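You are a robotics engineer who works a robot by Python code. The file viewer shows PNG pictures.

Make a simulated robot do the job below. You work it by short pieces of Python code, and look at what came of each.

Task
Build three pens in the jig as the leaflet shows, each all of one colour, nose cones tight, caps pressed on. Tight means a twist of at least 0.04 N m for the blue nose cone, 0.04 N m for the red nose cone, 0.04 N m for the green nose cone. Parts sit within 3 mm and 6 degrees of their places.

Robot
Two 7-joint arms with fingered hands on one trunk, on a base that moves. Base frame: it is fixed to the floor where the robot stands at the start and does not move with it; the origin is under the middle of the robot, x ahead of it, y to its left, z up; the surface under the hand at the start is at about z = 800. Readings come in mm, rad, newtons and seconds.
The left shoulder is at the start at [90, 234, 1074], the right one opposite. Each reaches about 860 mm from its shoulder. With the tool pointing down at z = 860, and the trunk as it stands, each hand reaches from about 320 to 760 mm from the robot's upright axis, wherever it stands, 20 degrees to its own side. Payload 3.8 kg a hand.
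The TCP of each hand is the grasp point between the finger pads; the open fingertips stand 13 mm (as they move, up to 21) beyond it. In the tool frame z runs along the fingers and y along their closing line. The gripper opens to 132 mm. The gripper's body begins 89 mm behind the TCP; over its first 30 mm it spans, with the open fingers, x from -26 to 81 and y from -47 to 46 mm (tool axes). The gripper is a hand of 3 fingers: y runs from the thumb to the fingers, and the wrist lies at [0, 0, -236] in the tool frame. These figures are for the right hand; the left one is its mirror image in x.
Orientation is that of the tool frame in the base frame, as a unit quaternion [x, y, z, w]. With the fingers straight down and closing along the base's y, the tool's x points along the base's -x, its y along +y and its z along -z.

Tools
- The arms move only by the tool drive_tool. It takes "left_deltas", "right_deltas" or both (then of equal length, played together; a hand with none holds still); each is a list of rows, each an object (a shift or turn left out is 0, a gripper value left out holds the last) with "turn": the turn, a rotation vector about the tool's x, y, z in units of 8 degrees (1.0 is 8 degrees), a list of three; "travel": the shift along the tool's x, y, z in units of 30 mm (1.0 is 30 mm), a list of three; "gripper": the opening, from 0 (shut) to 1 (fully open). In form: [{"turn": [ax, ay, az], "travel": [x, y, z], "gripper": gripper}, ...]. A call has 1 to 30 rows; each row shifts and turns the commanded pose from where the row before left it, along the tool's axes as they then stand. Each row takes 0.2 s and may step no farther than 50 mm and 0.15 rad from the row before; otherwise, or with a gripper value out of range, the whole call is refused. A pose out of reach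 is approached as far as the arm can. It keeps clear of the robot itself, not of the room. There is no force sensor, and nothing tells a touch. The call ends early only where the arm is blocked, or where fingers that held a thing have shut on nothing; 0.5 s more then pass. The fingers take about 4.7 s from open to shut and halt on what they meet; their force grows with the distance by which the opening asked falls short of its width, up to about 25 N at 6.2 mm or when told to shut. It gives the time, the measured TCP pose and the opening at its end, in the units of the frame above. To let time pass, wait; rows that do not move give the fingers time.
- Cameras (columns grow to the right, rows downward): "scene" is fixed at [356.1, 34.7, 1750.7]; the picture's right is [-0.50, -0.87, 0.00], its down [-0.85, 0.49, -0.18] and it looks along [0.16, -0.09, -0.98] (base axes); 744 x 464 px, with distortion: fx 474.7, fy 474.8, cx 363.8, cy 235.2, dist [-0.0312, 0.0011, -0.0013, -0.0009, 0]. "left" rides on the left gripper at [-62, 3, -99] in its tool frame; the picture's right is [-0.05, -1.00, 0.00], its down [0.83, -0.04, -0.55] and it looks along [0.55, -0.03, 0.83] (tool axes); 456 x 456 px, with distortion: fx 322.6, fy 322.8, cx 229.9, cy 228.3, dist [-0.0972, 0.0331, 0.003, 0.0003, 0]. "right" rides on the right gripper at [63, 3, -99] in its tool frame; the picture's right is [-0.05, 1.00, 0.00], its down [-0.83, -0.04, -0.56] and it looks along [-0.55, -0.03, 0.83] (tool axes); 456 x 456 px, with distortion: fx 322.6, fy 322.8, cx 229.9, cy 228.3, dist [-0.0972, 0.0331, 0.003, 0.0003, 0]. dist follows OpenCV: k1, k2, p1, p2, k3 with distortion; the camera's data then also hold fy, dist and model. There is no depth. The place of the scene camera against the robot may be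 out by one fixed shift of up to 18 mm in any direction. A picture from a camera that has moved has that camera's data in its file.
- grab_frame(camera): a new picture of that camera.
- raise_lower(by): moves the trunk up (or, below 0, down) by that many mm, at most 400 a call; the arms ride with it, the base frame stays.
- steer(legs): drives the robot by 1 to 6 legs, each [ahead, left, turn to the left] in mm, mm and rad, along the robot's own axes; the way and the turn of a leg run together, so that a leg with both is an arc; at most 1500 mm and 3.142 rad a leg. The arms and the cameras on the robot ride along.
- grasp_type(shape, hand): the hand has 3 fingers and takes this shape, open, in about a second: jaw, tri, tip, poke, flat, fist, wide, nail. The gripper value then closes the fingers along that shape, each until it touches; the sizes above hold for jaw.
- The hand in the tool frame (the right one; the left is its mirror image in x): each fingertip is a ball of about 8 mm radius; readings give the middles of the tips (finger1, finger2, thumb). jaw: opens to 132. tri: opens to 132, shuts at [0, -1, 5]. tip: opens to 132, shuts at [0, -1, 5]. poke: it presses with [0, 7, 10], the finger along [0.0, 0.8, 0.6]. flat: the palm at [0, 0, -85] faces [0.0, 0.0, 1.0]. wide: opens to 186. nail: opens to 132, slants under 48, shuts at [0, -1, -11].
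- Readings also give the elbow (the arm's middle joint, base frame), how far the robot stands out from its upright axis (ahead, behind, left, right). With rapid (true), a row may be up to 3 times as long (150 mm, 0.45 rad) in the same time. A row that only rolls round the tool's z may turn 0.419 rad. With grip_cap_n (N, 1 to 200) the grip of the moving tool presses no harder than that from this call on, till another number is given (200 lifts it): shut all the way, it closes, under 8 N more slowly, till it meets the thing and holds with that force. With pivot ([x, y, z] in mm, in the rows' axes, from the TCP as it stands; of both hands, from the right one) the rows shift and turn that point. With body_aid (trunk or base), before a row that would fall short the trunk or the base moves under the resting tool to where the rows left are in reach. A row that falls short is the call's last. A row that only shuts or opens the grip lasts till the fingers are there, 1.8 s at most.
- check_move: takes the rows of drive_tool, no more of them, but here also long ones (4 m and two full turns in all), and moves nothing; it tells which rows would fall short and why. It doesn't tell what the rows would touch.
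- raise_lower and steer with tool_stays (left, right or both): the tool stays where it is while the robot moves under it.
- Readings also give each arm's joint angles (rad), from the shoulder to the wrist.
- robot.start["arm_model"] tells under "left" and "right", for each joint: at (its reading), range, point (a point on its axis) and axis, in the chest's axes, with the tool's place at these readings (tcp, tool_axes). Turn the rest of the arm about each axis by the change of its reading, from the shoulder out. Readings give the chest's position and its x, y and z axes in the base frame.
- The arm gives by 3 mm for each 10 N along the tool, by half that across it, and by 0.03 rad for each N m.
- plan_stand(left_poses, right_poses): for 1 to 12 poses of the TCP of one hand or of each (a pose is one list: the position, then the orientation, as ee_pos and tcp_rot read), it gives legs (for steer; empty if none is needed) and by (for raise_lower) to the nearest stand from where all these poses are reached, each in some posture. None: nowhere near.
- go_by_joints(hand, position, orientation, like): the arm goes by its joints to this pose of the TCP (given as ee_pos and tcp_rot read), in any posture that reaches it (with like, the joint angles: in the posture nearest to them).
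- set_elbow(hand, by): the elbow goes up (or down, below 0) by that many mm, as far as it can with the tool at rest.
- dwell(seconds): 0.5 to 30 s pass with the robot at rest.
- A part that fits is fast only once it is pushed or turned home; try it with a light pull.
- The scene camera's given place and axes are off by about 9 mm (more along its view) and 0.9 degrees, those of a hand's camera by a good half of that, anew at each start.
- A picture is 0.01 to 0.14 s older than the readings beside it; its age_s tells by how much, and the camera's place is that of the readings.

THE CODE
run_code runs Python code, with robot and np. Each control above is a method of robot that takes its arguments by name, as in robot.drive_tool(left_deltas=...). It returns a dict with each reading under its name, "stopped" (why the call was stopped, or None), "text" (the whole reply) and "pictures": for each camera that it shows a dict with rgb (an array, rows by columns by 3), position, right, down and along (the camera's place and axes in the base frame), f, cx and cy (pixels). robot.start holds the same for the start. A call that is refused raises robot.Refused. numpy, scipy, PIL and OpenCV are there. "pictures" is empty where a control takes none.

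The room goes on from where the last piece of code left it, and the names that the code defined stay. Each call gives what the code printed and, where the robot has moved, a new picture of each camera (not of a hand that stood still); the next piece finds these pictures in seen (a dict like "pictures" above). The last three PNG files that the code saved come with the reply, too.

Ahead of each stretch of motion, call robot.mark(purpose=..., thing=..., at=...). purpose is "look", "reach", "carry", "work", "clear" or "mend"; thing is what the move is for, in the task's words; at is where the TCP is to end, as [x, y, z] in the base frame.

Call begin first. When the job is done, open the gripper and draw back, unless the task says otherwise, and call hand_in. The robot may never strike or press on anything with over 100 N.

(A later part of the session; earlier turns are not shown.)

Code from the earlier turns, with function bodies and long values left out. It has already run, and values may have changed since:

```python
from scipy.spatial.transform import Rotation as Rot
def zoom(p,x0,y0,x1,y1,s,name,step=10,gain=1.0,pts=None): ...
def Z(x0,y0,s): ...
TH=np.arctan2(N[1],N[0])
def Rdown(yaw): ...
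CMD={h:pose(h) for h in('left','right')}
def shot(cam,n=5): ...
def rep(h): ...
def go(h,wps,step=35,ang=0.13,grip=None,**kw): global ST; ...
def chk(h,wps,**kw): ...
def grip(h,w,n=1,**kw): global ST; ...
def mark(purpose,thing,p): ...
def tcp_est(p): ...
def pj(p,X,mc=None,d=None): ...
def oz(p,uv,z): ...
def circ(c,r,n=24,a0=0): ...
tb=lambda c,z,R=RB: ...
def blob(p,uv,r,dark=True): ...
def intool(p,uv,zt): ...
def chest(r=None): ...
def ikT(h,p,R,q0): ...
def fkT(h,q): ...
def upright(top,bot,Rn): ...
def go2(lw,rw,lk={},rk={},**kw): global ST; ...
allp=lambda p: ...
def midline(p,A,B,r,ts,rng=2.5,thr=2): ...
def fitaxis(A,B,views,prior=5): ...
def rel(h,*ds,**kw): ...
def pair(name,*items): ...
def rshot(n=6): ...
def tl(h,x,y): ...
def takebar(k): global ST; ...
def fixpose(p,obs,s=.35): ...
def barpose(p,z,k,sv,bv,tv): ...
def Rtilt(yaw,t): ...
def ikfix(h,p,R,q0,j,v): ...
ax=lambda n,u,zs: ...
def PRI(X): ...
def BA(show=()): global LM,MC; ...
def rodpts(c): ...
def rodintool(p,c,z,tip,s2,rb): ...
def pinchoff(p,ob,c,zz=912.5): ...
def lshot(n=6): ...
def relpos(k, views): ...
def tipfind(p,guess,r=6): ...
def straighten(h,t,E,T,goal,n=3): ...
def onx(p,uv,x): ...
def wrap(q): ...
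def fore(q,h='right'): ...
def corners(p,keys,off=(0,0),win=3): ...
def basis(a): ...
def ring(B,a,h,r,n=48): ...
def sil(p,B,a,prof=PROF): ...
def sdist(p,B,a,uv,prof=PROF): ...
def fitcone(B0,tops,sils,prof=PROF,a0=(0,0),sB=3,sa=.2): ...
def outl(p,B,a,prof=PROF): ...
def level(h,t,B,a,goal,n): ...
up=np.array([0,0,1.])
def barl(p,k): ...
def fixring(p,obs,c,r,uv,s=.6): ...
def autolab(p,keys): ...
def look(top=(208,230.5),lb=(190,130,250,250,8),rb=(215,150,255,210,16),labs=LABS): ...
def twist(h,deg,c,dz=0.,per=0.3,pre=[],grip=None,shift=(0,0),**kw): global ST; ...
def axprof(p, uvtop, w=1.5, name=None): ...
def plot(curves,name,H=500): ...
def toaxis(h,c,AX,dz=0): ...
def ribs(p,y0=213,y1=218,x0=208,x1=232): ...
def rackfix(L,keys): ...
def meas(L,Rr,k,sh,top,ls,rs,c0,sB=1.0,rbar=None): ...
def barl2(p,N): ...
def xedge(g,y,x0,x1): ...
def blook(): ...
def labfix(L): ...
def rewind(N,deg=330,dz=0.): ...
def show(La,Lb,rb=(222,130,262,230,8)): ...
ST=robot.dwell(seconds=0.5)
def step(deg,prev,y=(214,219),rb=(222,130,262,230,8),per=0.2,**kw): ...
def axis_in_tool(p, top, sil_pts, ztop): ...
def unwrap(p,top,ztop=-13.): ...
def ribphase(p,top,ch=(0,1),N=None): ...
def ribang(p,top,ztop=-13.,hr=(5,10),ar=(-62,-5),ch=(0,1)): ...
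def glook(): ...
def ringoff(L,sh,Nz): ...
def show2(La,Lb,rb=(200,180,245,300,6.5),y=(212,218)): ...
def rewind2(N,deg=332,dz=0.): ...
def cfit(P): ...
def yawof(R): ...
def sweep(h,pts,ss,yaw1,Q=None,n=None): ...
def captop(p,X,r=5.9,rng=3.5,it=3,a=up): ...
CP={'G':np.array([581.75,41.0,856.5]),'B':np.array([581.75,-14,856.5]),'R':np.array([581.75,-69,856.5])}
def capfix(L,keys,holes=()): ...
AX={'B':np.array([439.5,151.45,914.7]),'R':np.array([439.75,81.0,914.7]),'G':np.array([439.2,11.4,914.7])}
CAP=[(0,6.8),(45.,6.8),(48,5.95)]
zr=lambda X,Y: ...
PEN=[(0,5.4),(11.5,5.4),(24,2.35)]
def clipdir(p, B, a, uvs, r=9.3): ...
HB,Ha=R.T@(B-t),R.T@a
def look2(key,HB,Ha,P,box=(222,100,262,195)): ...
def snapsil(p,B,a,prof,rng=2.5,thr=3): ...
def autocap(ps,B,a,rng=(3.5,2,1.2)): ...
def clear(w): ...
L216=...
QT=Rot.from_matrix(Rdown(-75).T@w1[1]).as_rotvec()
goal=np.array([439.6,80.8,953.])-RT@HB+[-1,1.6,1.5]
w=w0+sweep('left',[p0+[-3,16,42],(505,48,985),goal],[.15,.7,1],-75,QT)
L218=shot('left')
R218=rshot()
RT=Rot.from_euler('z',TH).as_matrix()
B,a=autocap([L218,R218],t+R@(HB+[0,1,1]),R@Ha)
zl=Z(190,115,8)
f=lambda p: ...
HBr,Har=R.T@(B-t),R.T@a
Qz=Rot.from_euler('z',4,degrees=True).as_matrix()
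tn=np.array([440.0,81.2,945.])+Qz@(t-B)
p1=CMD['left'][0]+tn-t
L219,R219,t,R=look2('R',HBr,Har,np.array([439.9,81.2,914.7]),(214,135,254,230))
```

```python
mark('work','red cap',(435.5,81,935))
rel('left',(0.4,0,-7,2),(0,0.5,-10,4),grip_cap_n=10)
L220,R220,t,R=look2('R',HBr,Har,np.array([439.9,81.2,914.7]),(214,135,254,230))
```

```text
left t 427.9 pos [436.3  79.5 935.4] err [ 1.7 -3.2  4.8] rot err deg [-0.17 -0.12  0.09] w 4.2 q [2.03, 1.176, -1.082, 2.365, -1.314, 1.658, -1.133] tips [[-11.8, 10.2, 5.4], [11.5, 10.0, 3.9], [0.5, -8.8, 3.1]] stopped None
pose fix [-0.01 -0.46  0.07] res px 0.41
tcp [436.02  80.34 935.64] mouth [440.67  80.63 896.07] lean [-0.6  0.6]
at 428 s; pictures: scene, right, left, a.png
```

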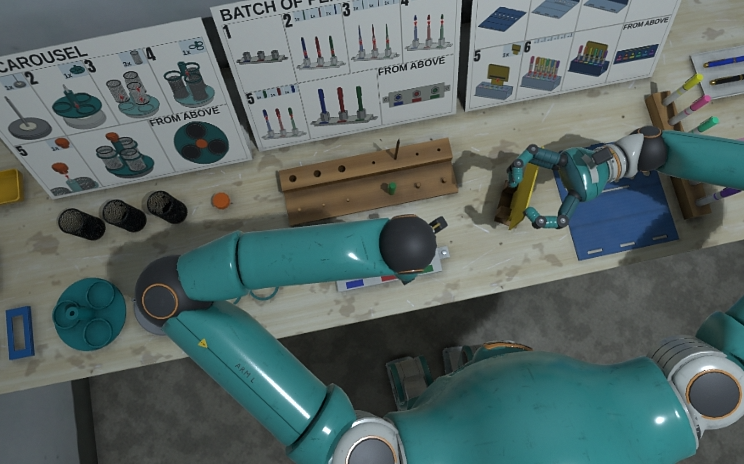

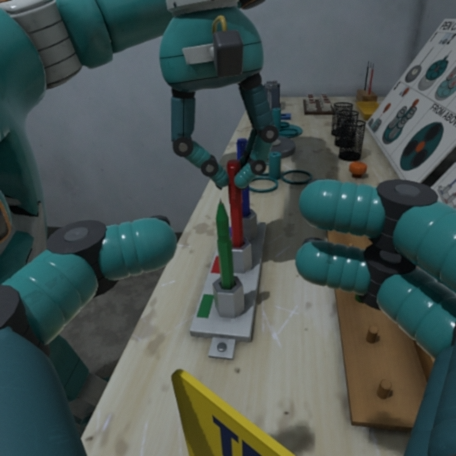

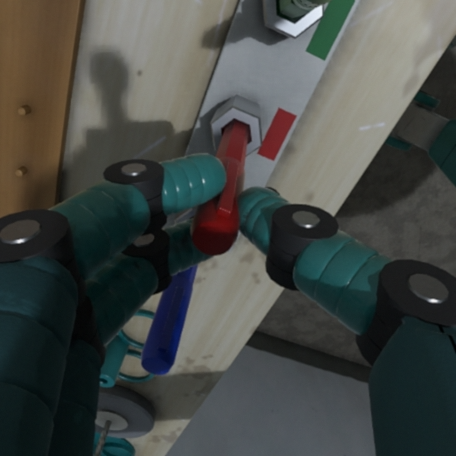

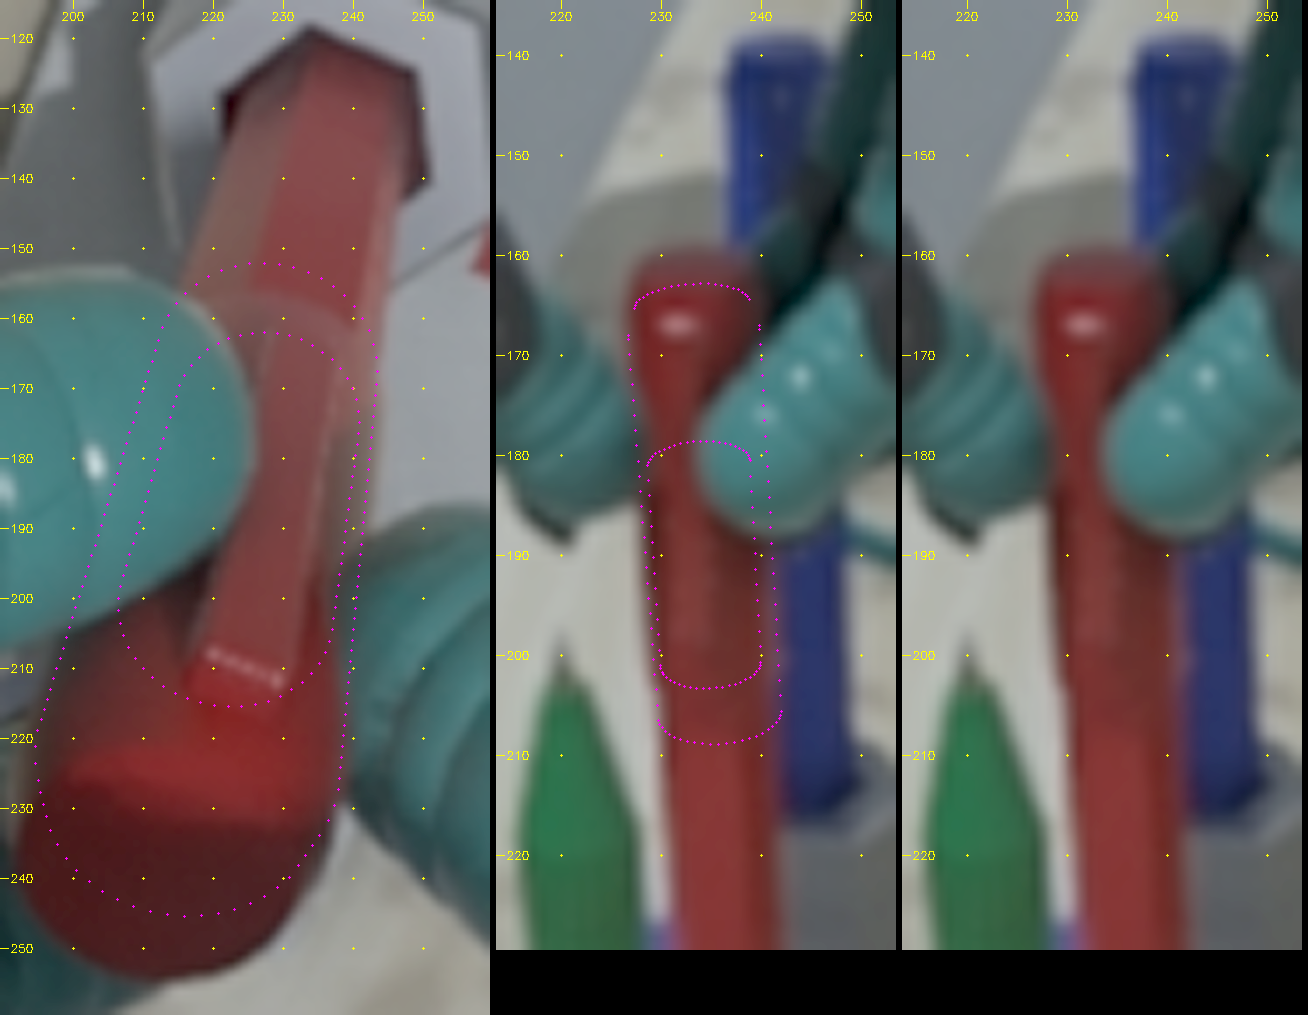

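```python
rel('left',(0,0,16,4))
L221=shot('left');R221=rshot(10);t,R=labfix(L221);print(t)
pair('b.png',(R219,214,135,254,230,9),(R220,214,135,254,230,9),(R221,214,135,254,230,9))
B,a=autocap([L221,R221],t+R@(HBr+2.5*Har),R@Har)
```

```text
left t 429.0 pos [435.   82.1 945.7] err [ 0.4 -0.6 -0.9] rot err deg [-0.02  0.18  0.01] w 3.4 q [2.049, 1.18, -1.063, 2.351, -1.278, 1.677, -1.14] tips [[-12.2, 11.0, 5.2], [12.0, 10.1, 5.1], [0.5, -8.8, 3.1]] stopped None
pose fix [ 0.93 -0.44 -0.24] res px 0.55
[436.16552864  81.269916   945.55289932]
mouth [440.12  81.95 908.34] top [440.24  83.85 956.3 ] lean [0.1 2.3] dx right -0.5
at 429 s; pictures: scene, left, b.png
```

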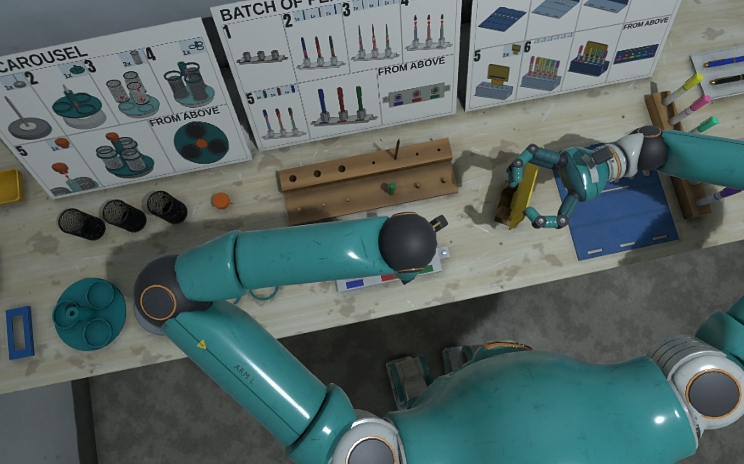

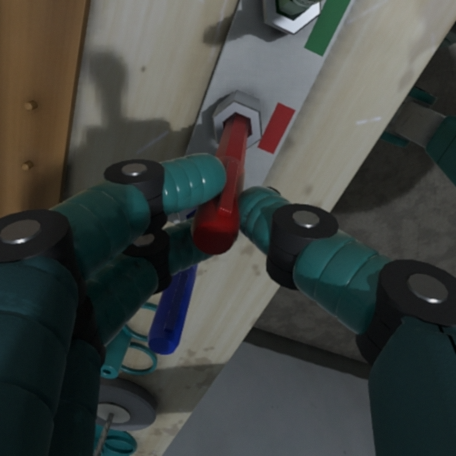

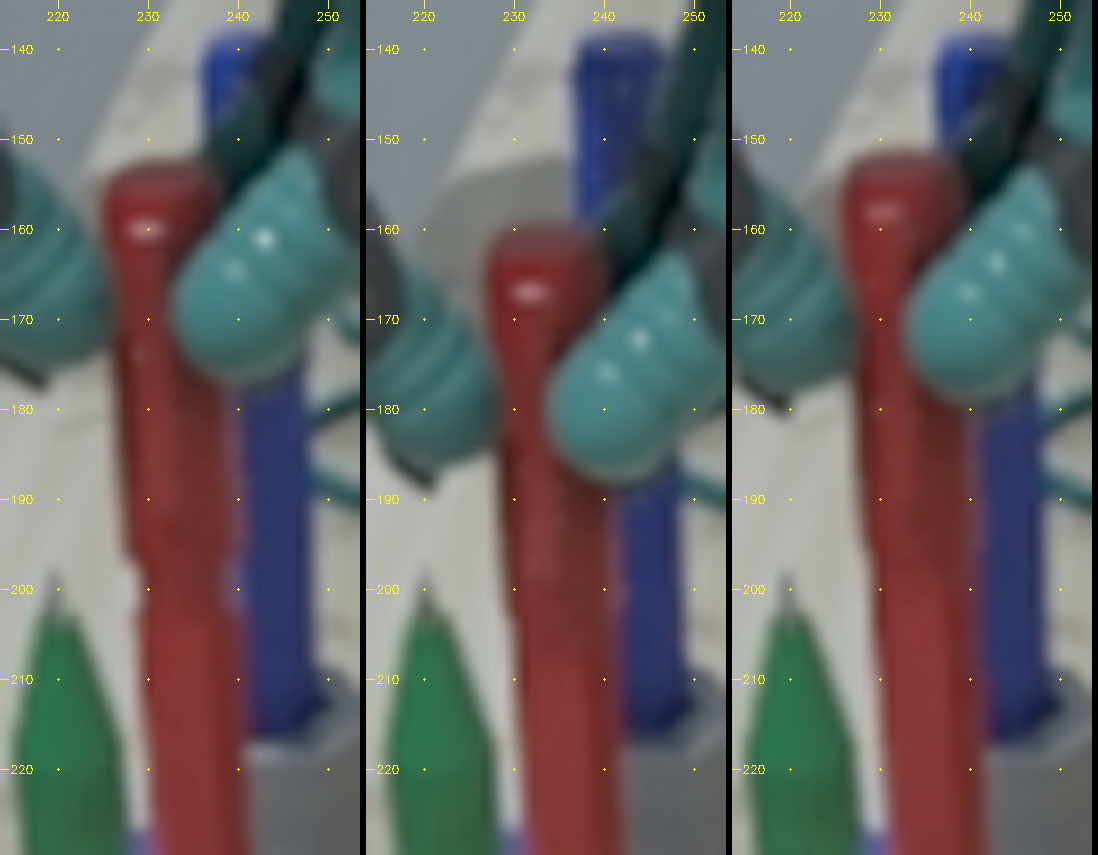

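```python
rel('left',(-0.2,-1.0,-10.5,3))
mark('clear','red cap',(435,81,972))
grip('left',20,1)
L222=shot('left');R222=rshot(10);t,R=labfix(L222);print(t)
B,a=autocap([L222,R222],[439.9,81.2,900.6],up)
f=lambda p:np.vstack([outl(p,B,a,CAP)])
pair('b.png',(R220,214,135,254,230,9),(R222,214,135,254,230,9,{'gain':1.5,'pts':f(R222)}),(L222,185,115,260,275,6,{'gain':1.5,'pts':f(L222)}))
sv=CMD['left'];p0=sv[0].copy()
w0=[(np.r_[p0[:2]+[0,0.8],973],None,{'n':2})];CMD['left']=(w0[0][0],sv[1])
gG=CP['G']+[2.4,2.6,0];gG[2]=882
w=w0+sweep('left',[(482,71,970),gG],[.3,1],105);CMD['left']=sv
chk('left',w);clear(w)
```

```text
left t 430.1 pos [435.8  79.5 935.5] err [ 1.4 -2.3 -0.6] rot err deg [0.08 0.13 0.02] w 3.4 q [2.039, 1.176, -1.087, 2.363, -1.306, 1.658, -1.133] tips [[-12.2, 11.0, 5.2], [12.0, 10.1, 5.1], [0.5, -8.8, 3.1]] stopped None
left t 431.3 pos [435.2  79.5 934.7] err [ 0.7 -2.3 -1.4] rot err deg [0.03 0.28 0.02] w 20.8 q [2.039, 1.176, -1.089, 2.363, -1.307, 1.656, -1.134] tips [[-12.0, 17.9, 5.6], [12.3, 18.0, 5.2], [-0.2, -19.1, 3.4]] stopped None
pose fix [0.55 0.25 0.26] res px 0.41
[435.84012923  79.99469175 934.8420587 ]
mouth [440.17  78.66 900.95] top [440.29  80.56 948.92] lean [0.1 2.3] dx right -0.6
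24 every row is in reach
left fingertips at the last pose, as now bent (base frame): [[550.0, -135.0, 875.0], [549.0, -159.0, 875.0], [586.0, -149.0, 876.0]]
[434.  83. 973.] -71 146.0 refill tool [-126.  174.   49.]
[449.  79. 973.] -55 134.0 refill tool [-158.  123.   45.]
[464.  76. 972.] -39 124.0 refill tool [-173.   68.   40.]
[478.  72. 970.] -23 130.0 refill tool [-171.   16.   35.]
[492.  69. 968.] -7 147.0 refill tool [-155.  -30.   30.]
[505.  65. 963.] 9 142.0 refill tool [-129.  -66.   23.]
[519.  61. 955.] 25 140.0 refill tool [-95. -90.  14.]
[532.  58. 944.] 41 137.0 refill tool [ -59. -100.    4.]
[546.  54. 932.] 57 144.0 refill tool [-25. -99.  -8.]
[559.  51. 917.] 73 158.0 refill tool [  4. -89. -22.]
[572.  47. 900.] 89 154.0 refill tool [ 25. -71. -38.]
[584.  44. 882.] 105 139.0 refill tool [ 37. -51. -56.]
at 431 s; pictures: scene, right, left, b.png
```

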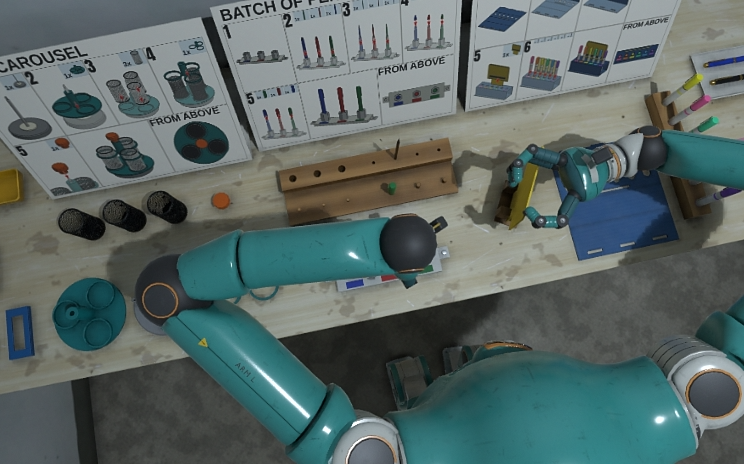

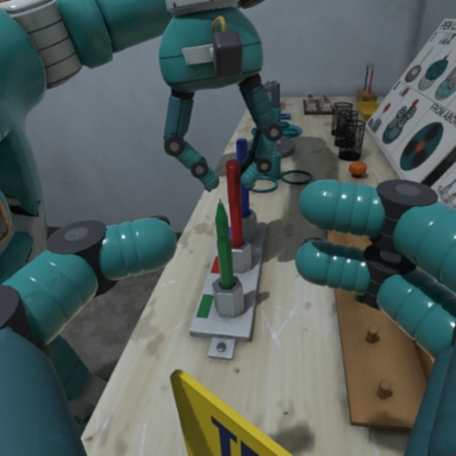

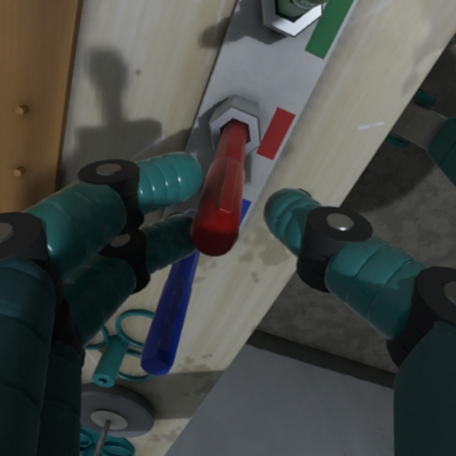

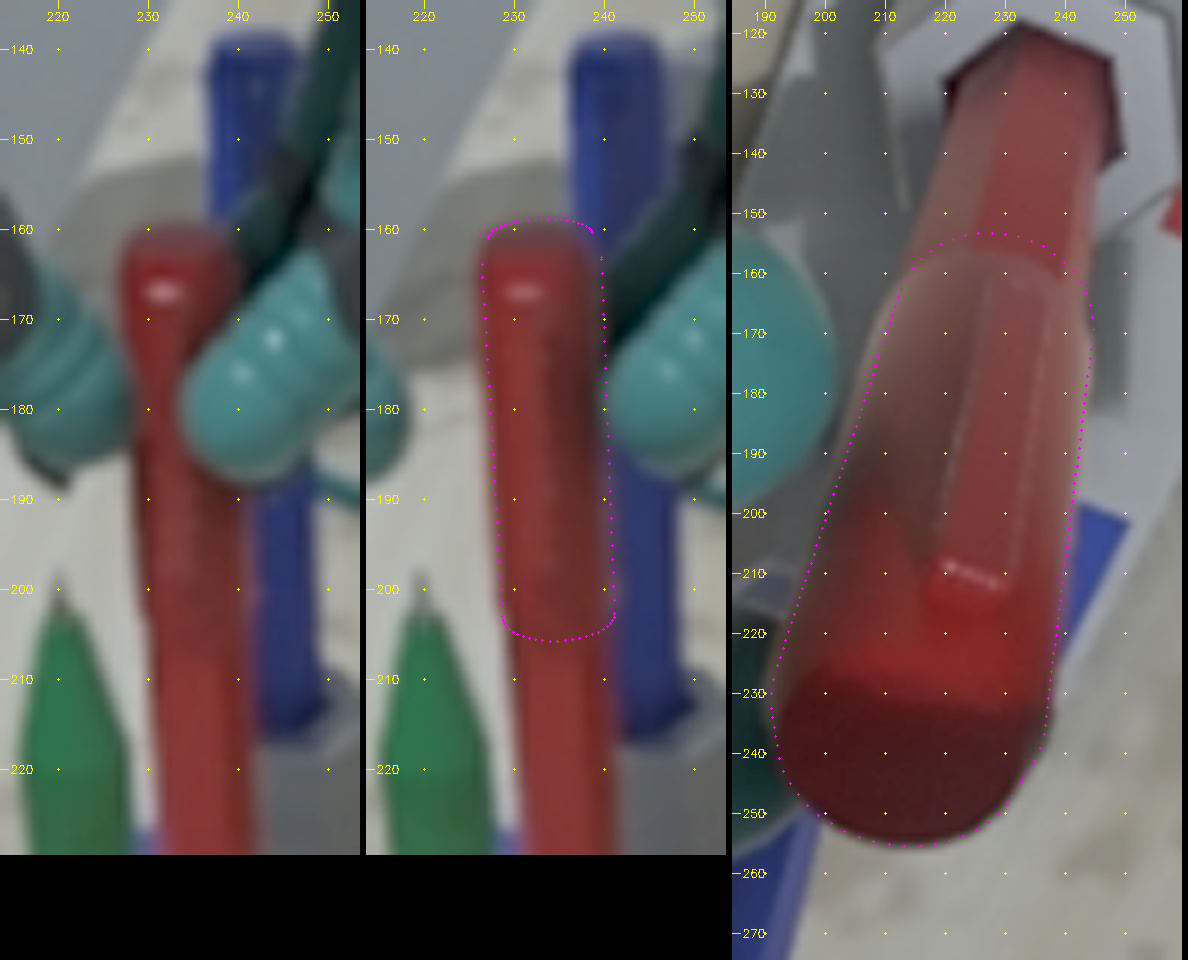

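```python
go('left',w[:1])
mark('reach','green cap',(584.1,41.6,849))
go('left',w[1:])
L223=shot('left')
t,R=capfix(L223,'G',['rbR'])
pts=np.vstack([np.vstack([outl(L223,X-[0,0,48],up,CAP),pj(L223,circ(X,5.9))]) for X in [CP['G']]]+[pj(L223,[LM['rbR'],LM['rbG']])])
zoom(L223,150,0,456,260,4,'a.png',gain=1.7,pts=pts)
```

```text
left t 432.1 pos [434.3  81.2 972.5] err [-0.2 -1.3 -0.5] rot err deg [-0.12  0.23  0.01] w 20.2 q [2.103, 1.187, -1.031, 2.314, -1.206, 1.714, -1.154] tips [[-12.0, 17.9, 5.6], [12.3, 18.0, 5.2], [-0.2, -19.1, 3.4]] stopped None
left t 437.0 pos [585.4  44.  880.2] err [ 1.2  0.4 -1.8] rot err deg [ 0.06  0.36 -0.04] w 20.2 q [2.143, 0.969, -1.485, 1.745, -1.361, 1.457, 1.491] tips [[-12.0, 17.9, 5.6], [12.3, 18.0, 5.2], [-0.2, -19.1, 3.4]] stopped None
pose fix [ 0.02 -1.49  0.84] res px 0.3
G (array([224.68393522, 184.1156503 ]), np.float64(0.17408311110221575)) [581.77  41.14 856.5 ] tool [ 0.04  2.42 24.62]
tcp [584.23  41.79 881.11]
at 437 s; pictures: scene, right, left, a.png
```

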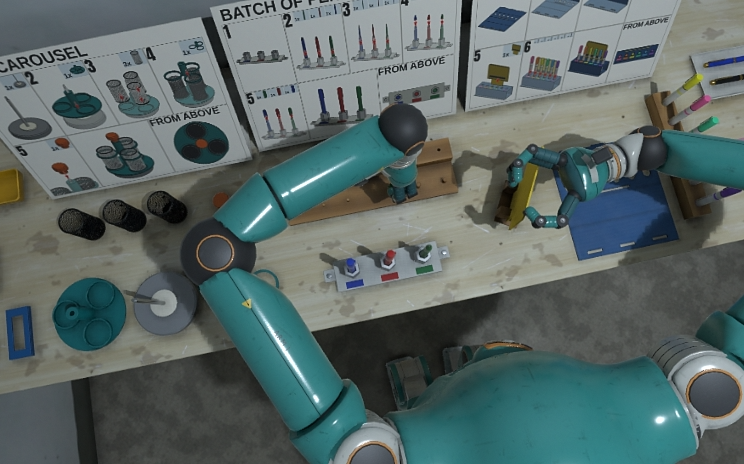

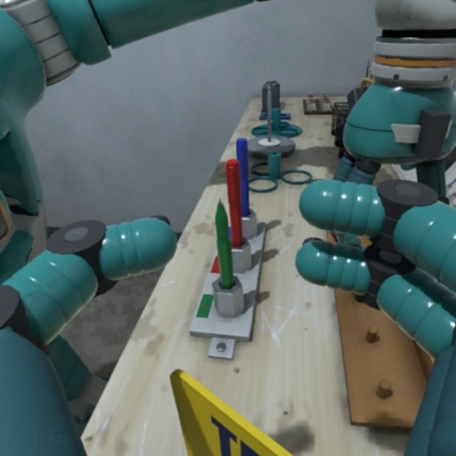

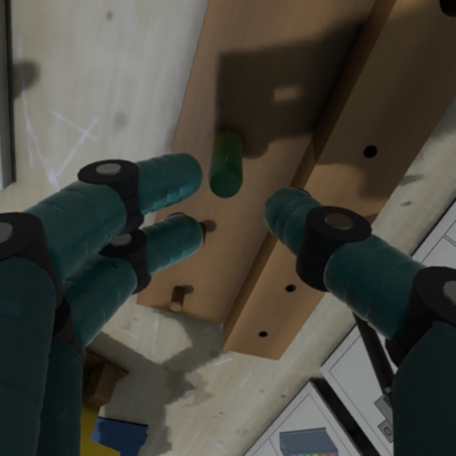

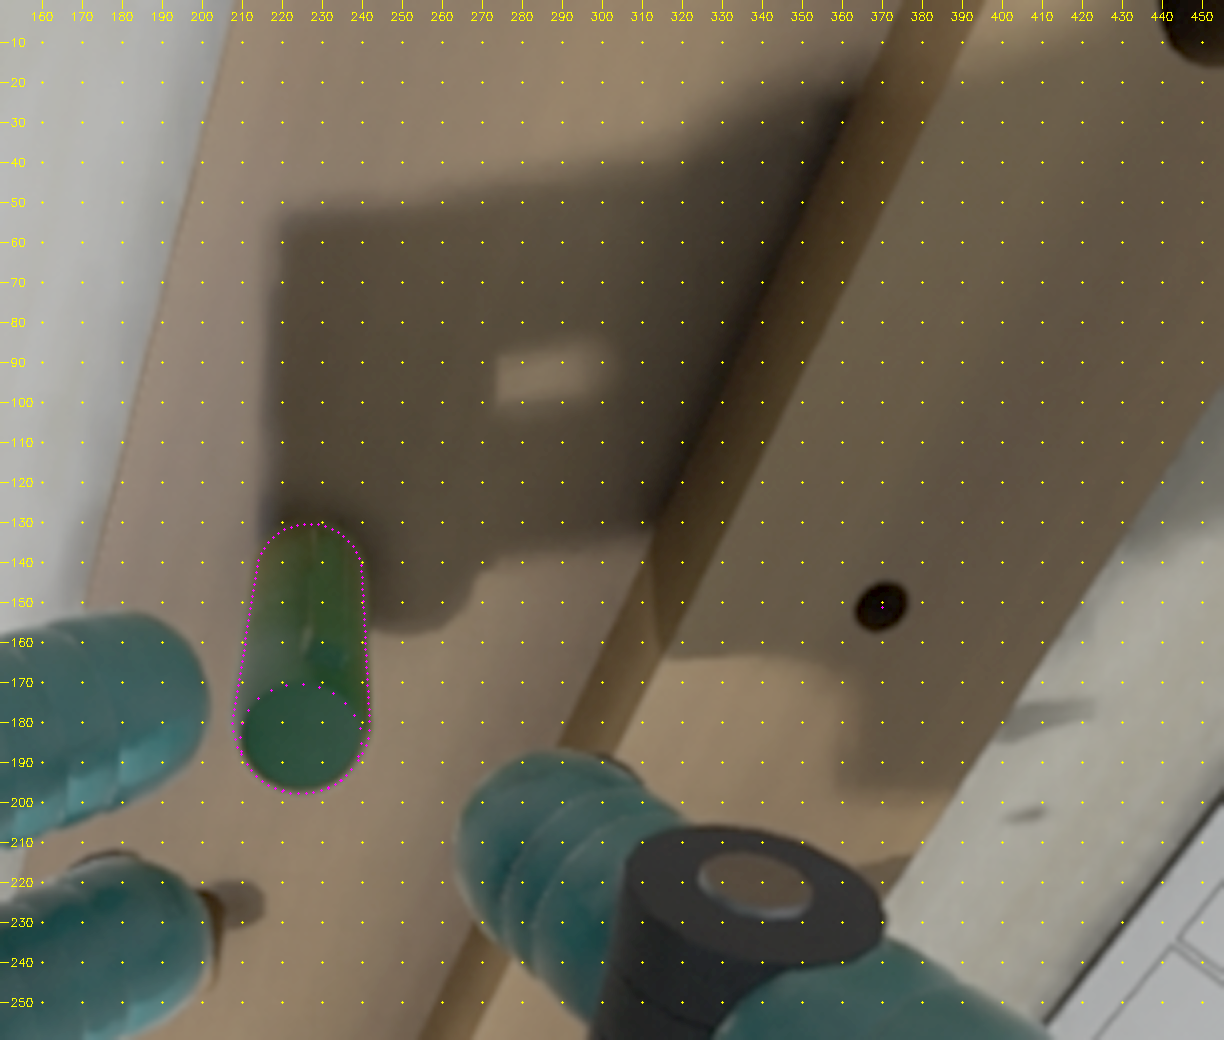

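```python
rel('left',(0.2,0.5,-25.5,2),(0,0,-6.5,1))
L224=shot('left');L224['d']=L223['d']*.5
t,R=capfix(L224,'G',['rbR','rbG'])
c=R.T@(oz(L224,captop(L224,CP['G'])[0],856.5)-t);d=R@np.array([c[0],c[1]-2.4,0]);print(d)
if np.linalg.norm(d)<2.2:
    if np.linalg.norm(d)>.7: rel('left',(d[0],d[1],0,1),grip=0,grip_cap_n=8)
    else: grip('left',0,1,grip_cap_n=8)
L225=shot('left')
RG=Rdown(-73)@Rot.from_rotvec(QT).as_matrix()
goal=np.array([439.6,11.2,953.])-RG@((HB+HBr)/2)+[-1,1.6,1.5]
sv=CMD['left'];p0=sv[0].copy()
w0=[(p0+[0,0,20],None,{'n':2})];CMD['left']=(w0[0][0],sv[1])
w=w0+sweep('left',[p0+[-24,0,46],(480,24,986),goal],[.15,.7,1],-73,QT);CMD['left']=sv
chk('left',w);clear(w)
zoom(L225,170,130,290,270,6,'a.png',gain=1.7)
```

```text
left t 438.1 pos [583.4  41.5 849. ] err [-1.  -2.6 -1. ] rot err deg [-0.05  0.16 -0.2 ] w 20.2 q [2.091, 0.953, -1.506, 1.754, -1.415, 1.408, 1.499] tips [[-12.0, 17.9, 5.6], [12.3, 18.0, 5.2], [-0.2, -19.1, 3.4]] stopped None
pose fix [ 0.5  -0.8   0.01] res px 0.63
G (array([222.06249463, 229.20676738]), np.float64(0.2151585343851515)) [581.74  41.19 856.5 ] tool [-0.2   2.67 -6.96]
tcp [584.36  41.68 849.53]
[-0.31568354  0.12828138  0.00106658]
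left t 439.4 pos [583.4  41.5 849.1] err [-1.  -2.6 -0.9] rot err deg [-0.09  0.31 -0.12] w 6.2 q [2.091, 0.953, -1.506, 1.754, -1.415, 1.408, 1.499] tips [[-11.4, 10.6, 4.5], [12.3, 11.5, 5.2], [-0.5, -10.5, 3.7]] stopped None
24 every row is in reach
left fingertips at the last pose, as now bent (base frame): [[427.0, -142.0, 988.0], [428.0, -118.0, 988.0], [408.0, -129.0, 988.0]]
[584.  44. 870.] 105 140.0 refill tool [ 38. -50. -68.]
[570.  44. 886.] 89 152.0 refill tool [ 22. -73. -53.]
[555.  44. 902.] 73 150.0 refill tool [ -4. -90. -38.]
[542.  42. 919.] 56 131.0 refill tool [-38. -95. -21.]
[529.  39. 938.] 40 117.0 refill tool [-75. -88.  -2.]
[516.  35. 955.] 24 114.0 refill tool [-110.  -66.   16.]
[503.  31. 971.] 8 109.0 refill tool [-137.  -31.   32.]
[489.  27. 982.] -8 107.0 refill tool [-152.   14.   46.]
[476.  23. 987.] -24 91.0 refill tool [-152.   64.   54.]
[462.  19. 991.] -41 84.0 refill tool [-135.  115.   61.]
[449.  16. 993.] -57 93.0 refill tool [-101.  161.   67.]
[435.  12. 994.] -73 100.0 refill tool [-52. 197.  71.]
at 439 s; pictures: scene, left, a.png
```

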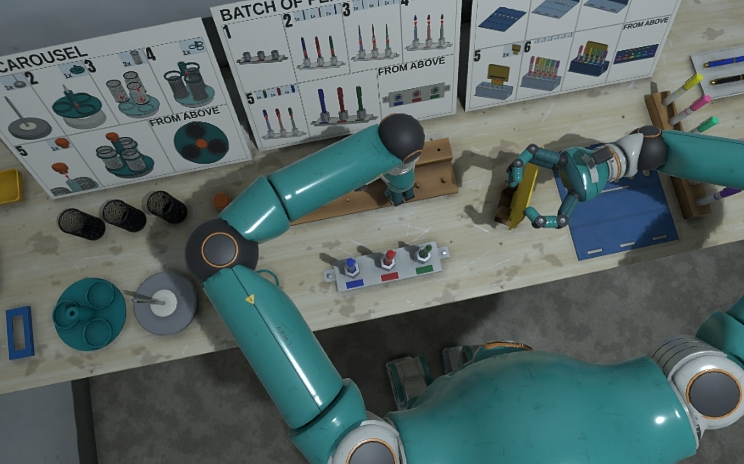

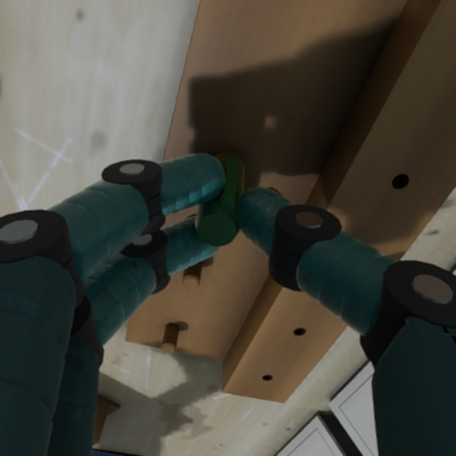

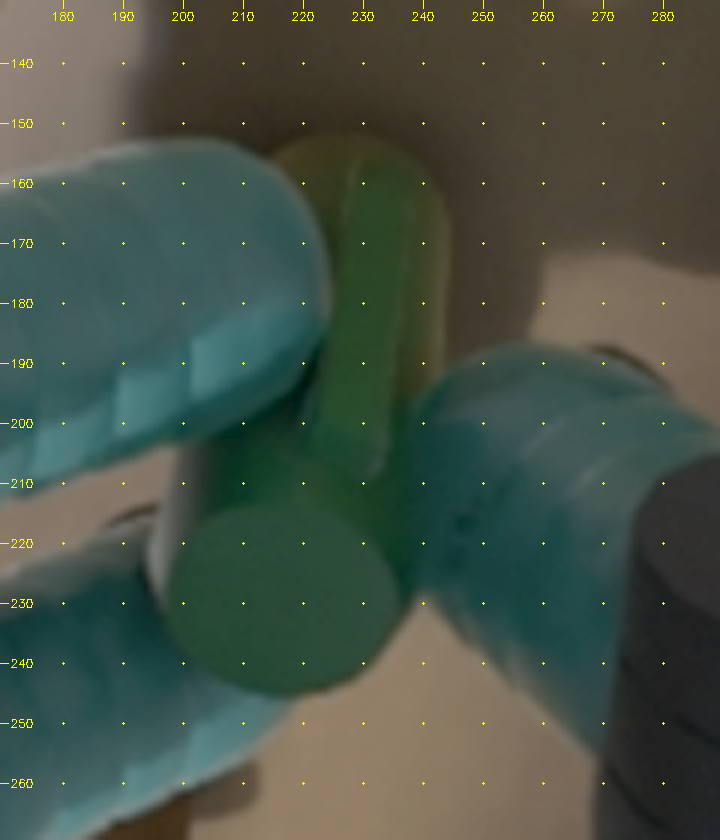

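```python
goal=np.array([439.7,11.2,953.])-RG@HBr+[-1,1.6,1.5]
sv=CMD['left'];CMD['left']=(w0[0][0],sv[1])
w=w0+sweep('left',[p0+[-24,0,46],(480,24,986),goal],[.15,.7,1],-73,QT);CMD['left']=sv
mark('carry','green cap',goal)
go('left',w)
L226=shot('left');R226=rshot();t,R=labfix(L226);print(t)
B,a=autocap([L226,R226],t+R@HBr,R@Har)
f=lambda p:np.vstack([outl(p,B,a,CAP),pj(p,ring(B,a,48,5.95)),outl(p,AX['G'],up,PEN),pj(p,ring(AX['G'],up,11.5,5.4))])
pair('a.png',(L226,190,115,260,260,8,{'gain':1.6,'pts':f(L226)}),(R226,198,120,240,235,10,{'gain':1.5,'pts':f(R226)}))
```

```text
left t 444.6 pos [434.9  10.8 992.9] err [ 0.8 -1.7 -1.2] rot err deg [-0.25  0.09 -0.1 ] w 6.3 q [2.197, 0.941, -1.047, 2.173, -1.208, 1.747, -1.063] tips [[-11.4, 10.6, 4.5], [12.3, 11.5, 5.2], [-0.5, -10.5, 3.7]] stopped None
pose fix [ 0.69  0.39 -0.25] res px 0.39
[434.79260347  11.67295441 992.47660091]
mouth [438.62  12.17 952.7 ] top [ 438.46   12.42 1000.7 ] lean [-0.2  0.3] dx right -0.04
at 445 s; pictures: scene, right, left, a.png
```

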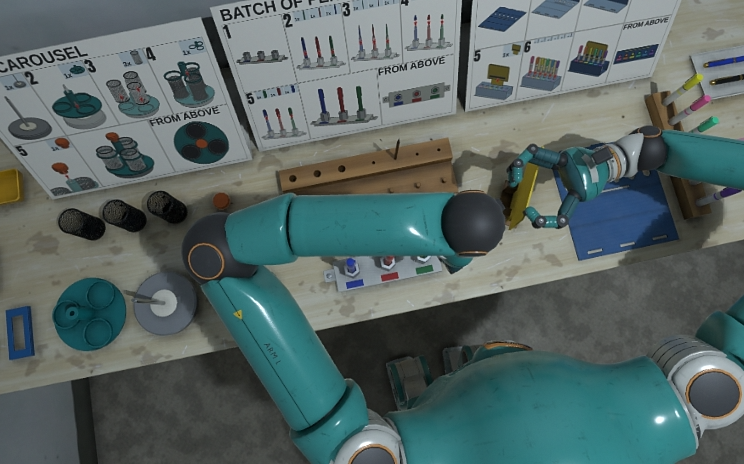

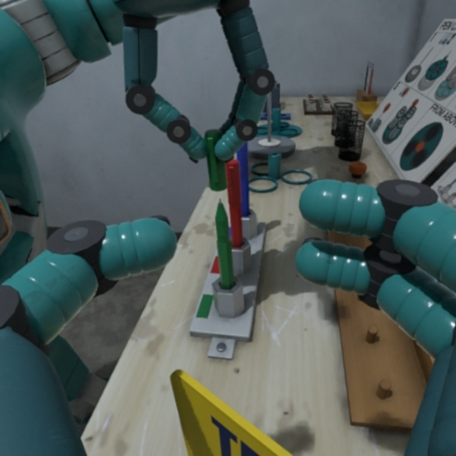

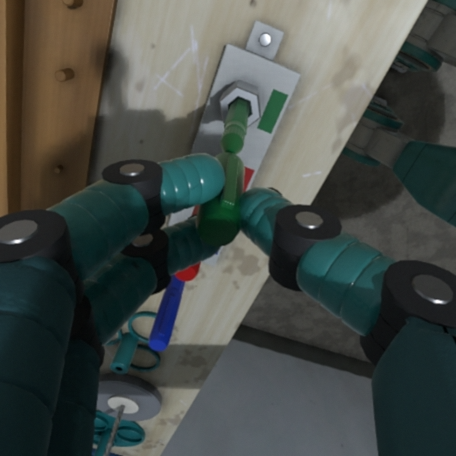

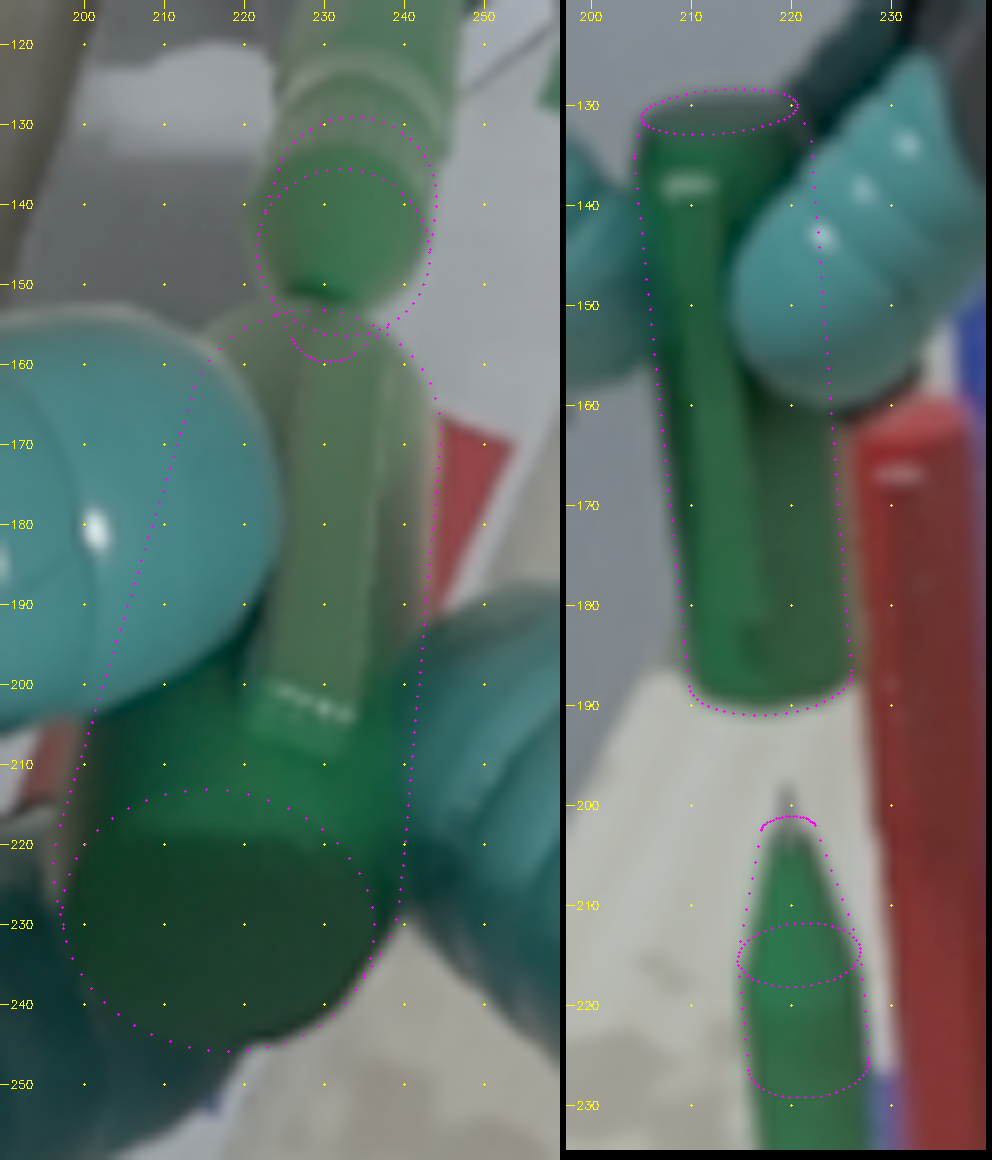

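```python
zl=Z(190,115,8)
print('pen near pt',oz(L226,zl(345,143),926.2))
cd=clipdir(L226,B,a,[zl(262,682),zl(355,714)],9.45);print(cd);dy=-90-np.mean([c[0] for c in cd])
HBg,Hag=R.T@(B-t),R.T@a
Qz=Rot.from_euler('z',np.clip(dy,-5,5),degrees=True).as_matrix()
tn=np.array([440.0,10.4,945.])+Qz@(t-B);p1=CMD['left'][0]+tn-t
go('left',[(p1,Qz@CMD['left'][1],{'n':2}),(p1+[0,0,-17],None,{'n':2}),(p1+[0,0.7,-38],None,{'n':4})])
L227,R227,t,R=look2('G',HBg,Hag,np.array([439.9,11.2,914.7]),(200,170,240,265))
```

```text
pen near pt [441.45466963   4.75162395 926.2       ]
[(np.float64(-80.2), np.float64(45.8)), (np.float64(-102.5), np.float64(45.6))]
left t 446.5 pos [435.7  11.5 947.5] err [ 0.2  0.1 -0.9] rot err deg [-0.19  0.03 -0.15] w 6.3 q [2.115, 0.923, -1.1, 2.231, -1.319, 1.695, -1.016] tips [[-11.4, 10.6, 4.5], [12.3, 11.5, 5.2], [-0.5, -10.5, 3.7]] stopped None
pose fix [ 0.08 -0.4  -0.2 ] res px 0.21
tcp [435.94  10.24 947.7 ] mouth [439.8   10.85 907.93] lean [-0.3  0.3]
at 446 s; pictures: scene, right, left, a.png
```

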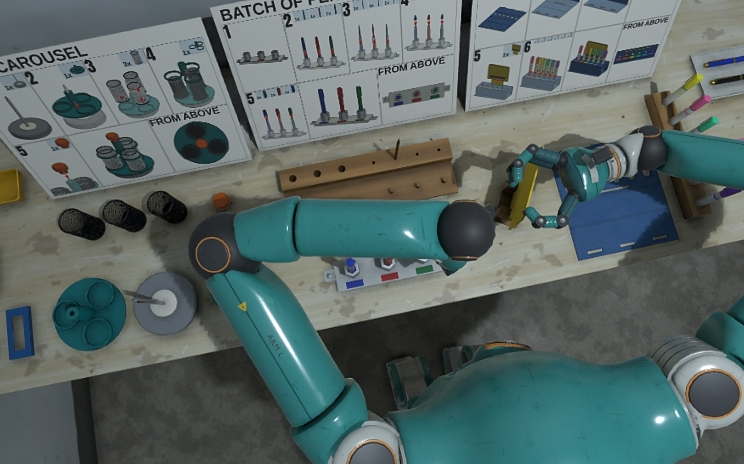

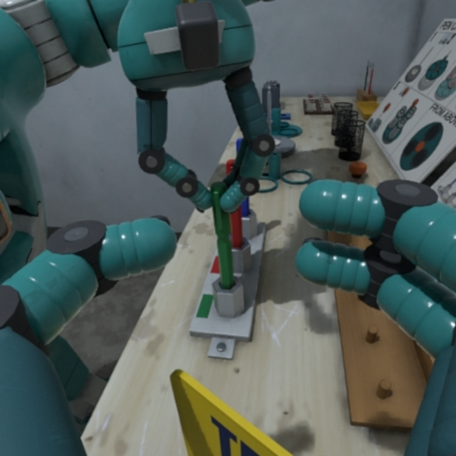

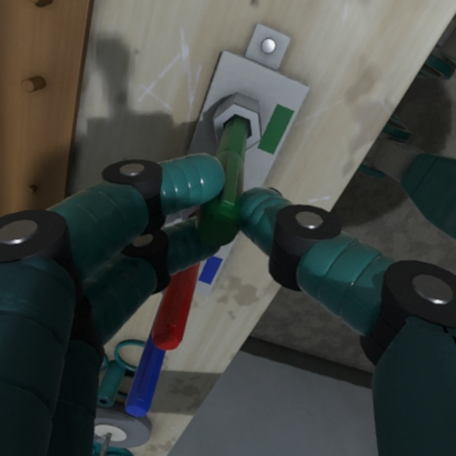

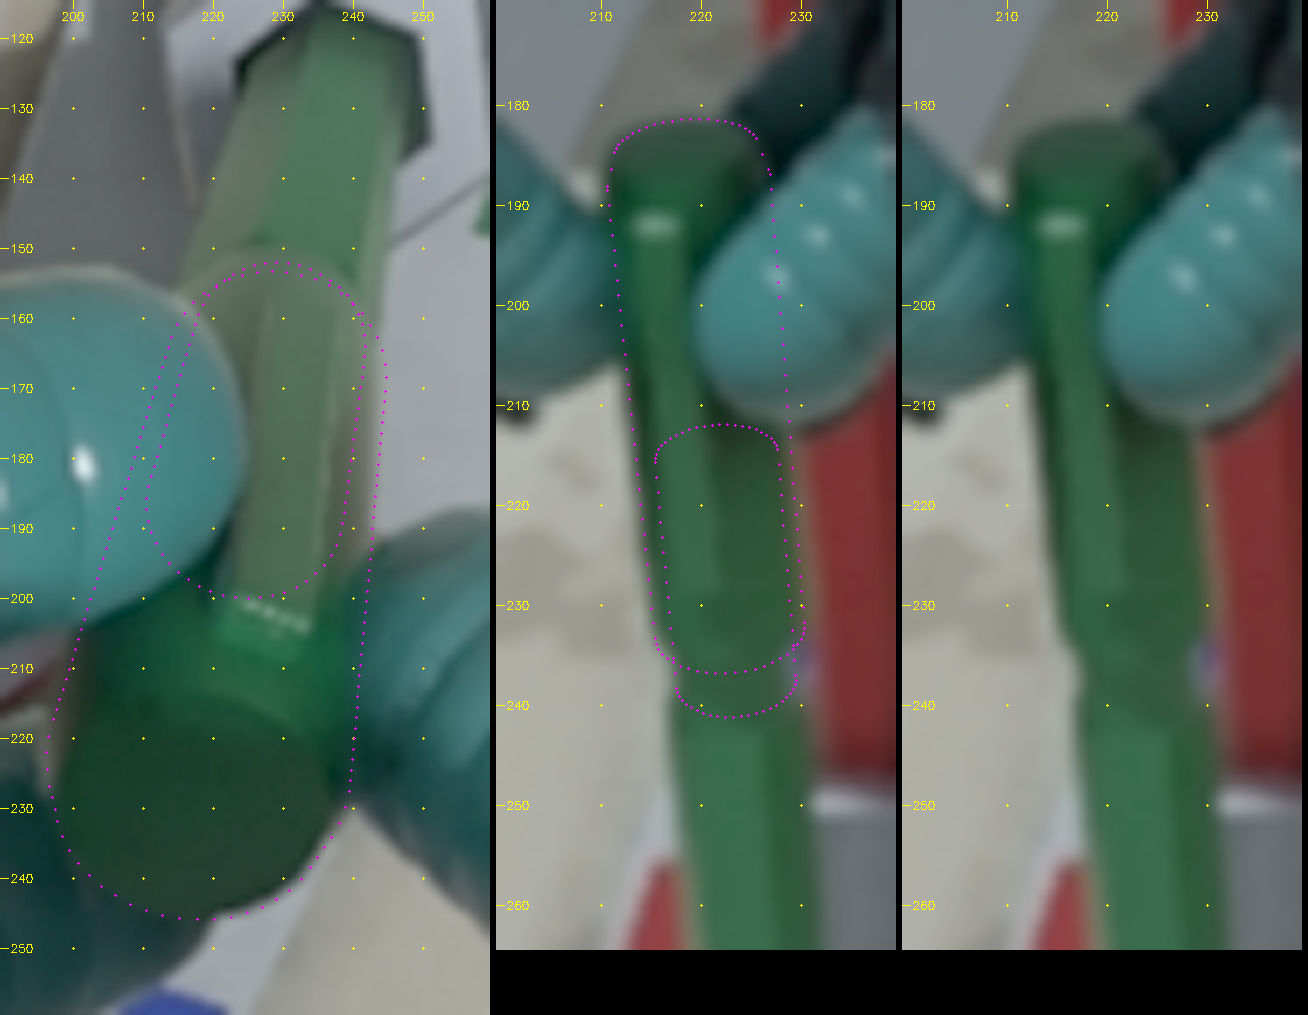

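```python
mark('work','green cap',(436,10.5,935))
rel('left',(0,0.4,-7,2),(0,0.7,-10.3,4),grip_cap_n=10)
L228,R228,t,R=look2('G',HBg,Hag,np.array([439.9,11.2,914.7]),(200,170,240,265))
if not ST['stopped'] and abs(t[2]-935.6)<3:
    rel('left',(0,-0.6,16,4))
    L229=shot('left');R229=rshot(10);t,R=labfix(L229);print(t)
    pair('b.png',(R227,200,170,240,265,9),(R228,200,170,240,265,9),(R229,200,170,240,265,9))
    B,a=autocap([L229,R229],t+R@(HBg+2.5*Hag),R@Hag)
```

```text
left t 447.9 pos [436.2  10.4 934.6] err [ 0.6 -2.1  3.5] rot err deg [-0.29 -0.17 -0.16] w 6.2 q [2.087, 0.922, -1.115, 2.248, -1.358, 1.681, -1.009] tips [[-11.9, 9.5, 4.4], [11.9, 9.9, 3.8], [-0.2, -10.0, 3.0]] stopped None
pose fix [ 0.65  0.29 -0.09] res px 0.23
tcp [436.27  10.81 934.47] mouth [440.25  11.35 894.72] lean [-0.4  0.4]
left t 449.0 pos [435.1   9.3 946.4] err [-0.4 -2.5 -0.7] rot err deg [-0.14  0.14 -0.07] w 5.1 q [2.107, 0.923, -1.096, 2.234, -1.325, 1.696, -1.014] tips [[-11.9, 9.5, 4.4], [11.9, 9.9, 3.8], [0.9, -8.9, 4.1]] stopped None
pose fix [ 1.05  0.37 -0.32] res px 0.39
[435.90074546  10.28135867 945.4846005 ]
mouth [439.44  11.36 909.04] top [439.67  12.53 957.02] lean [0.3 1.4] dx right -0.5
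at 449 s; pictures: scene, right, a.png, b.png
```

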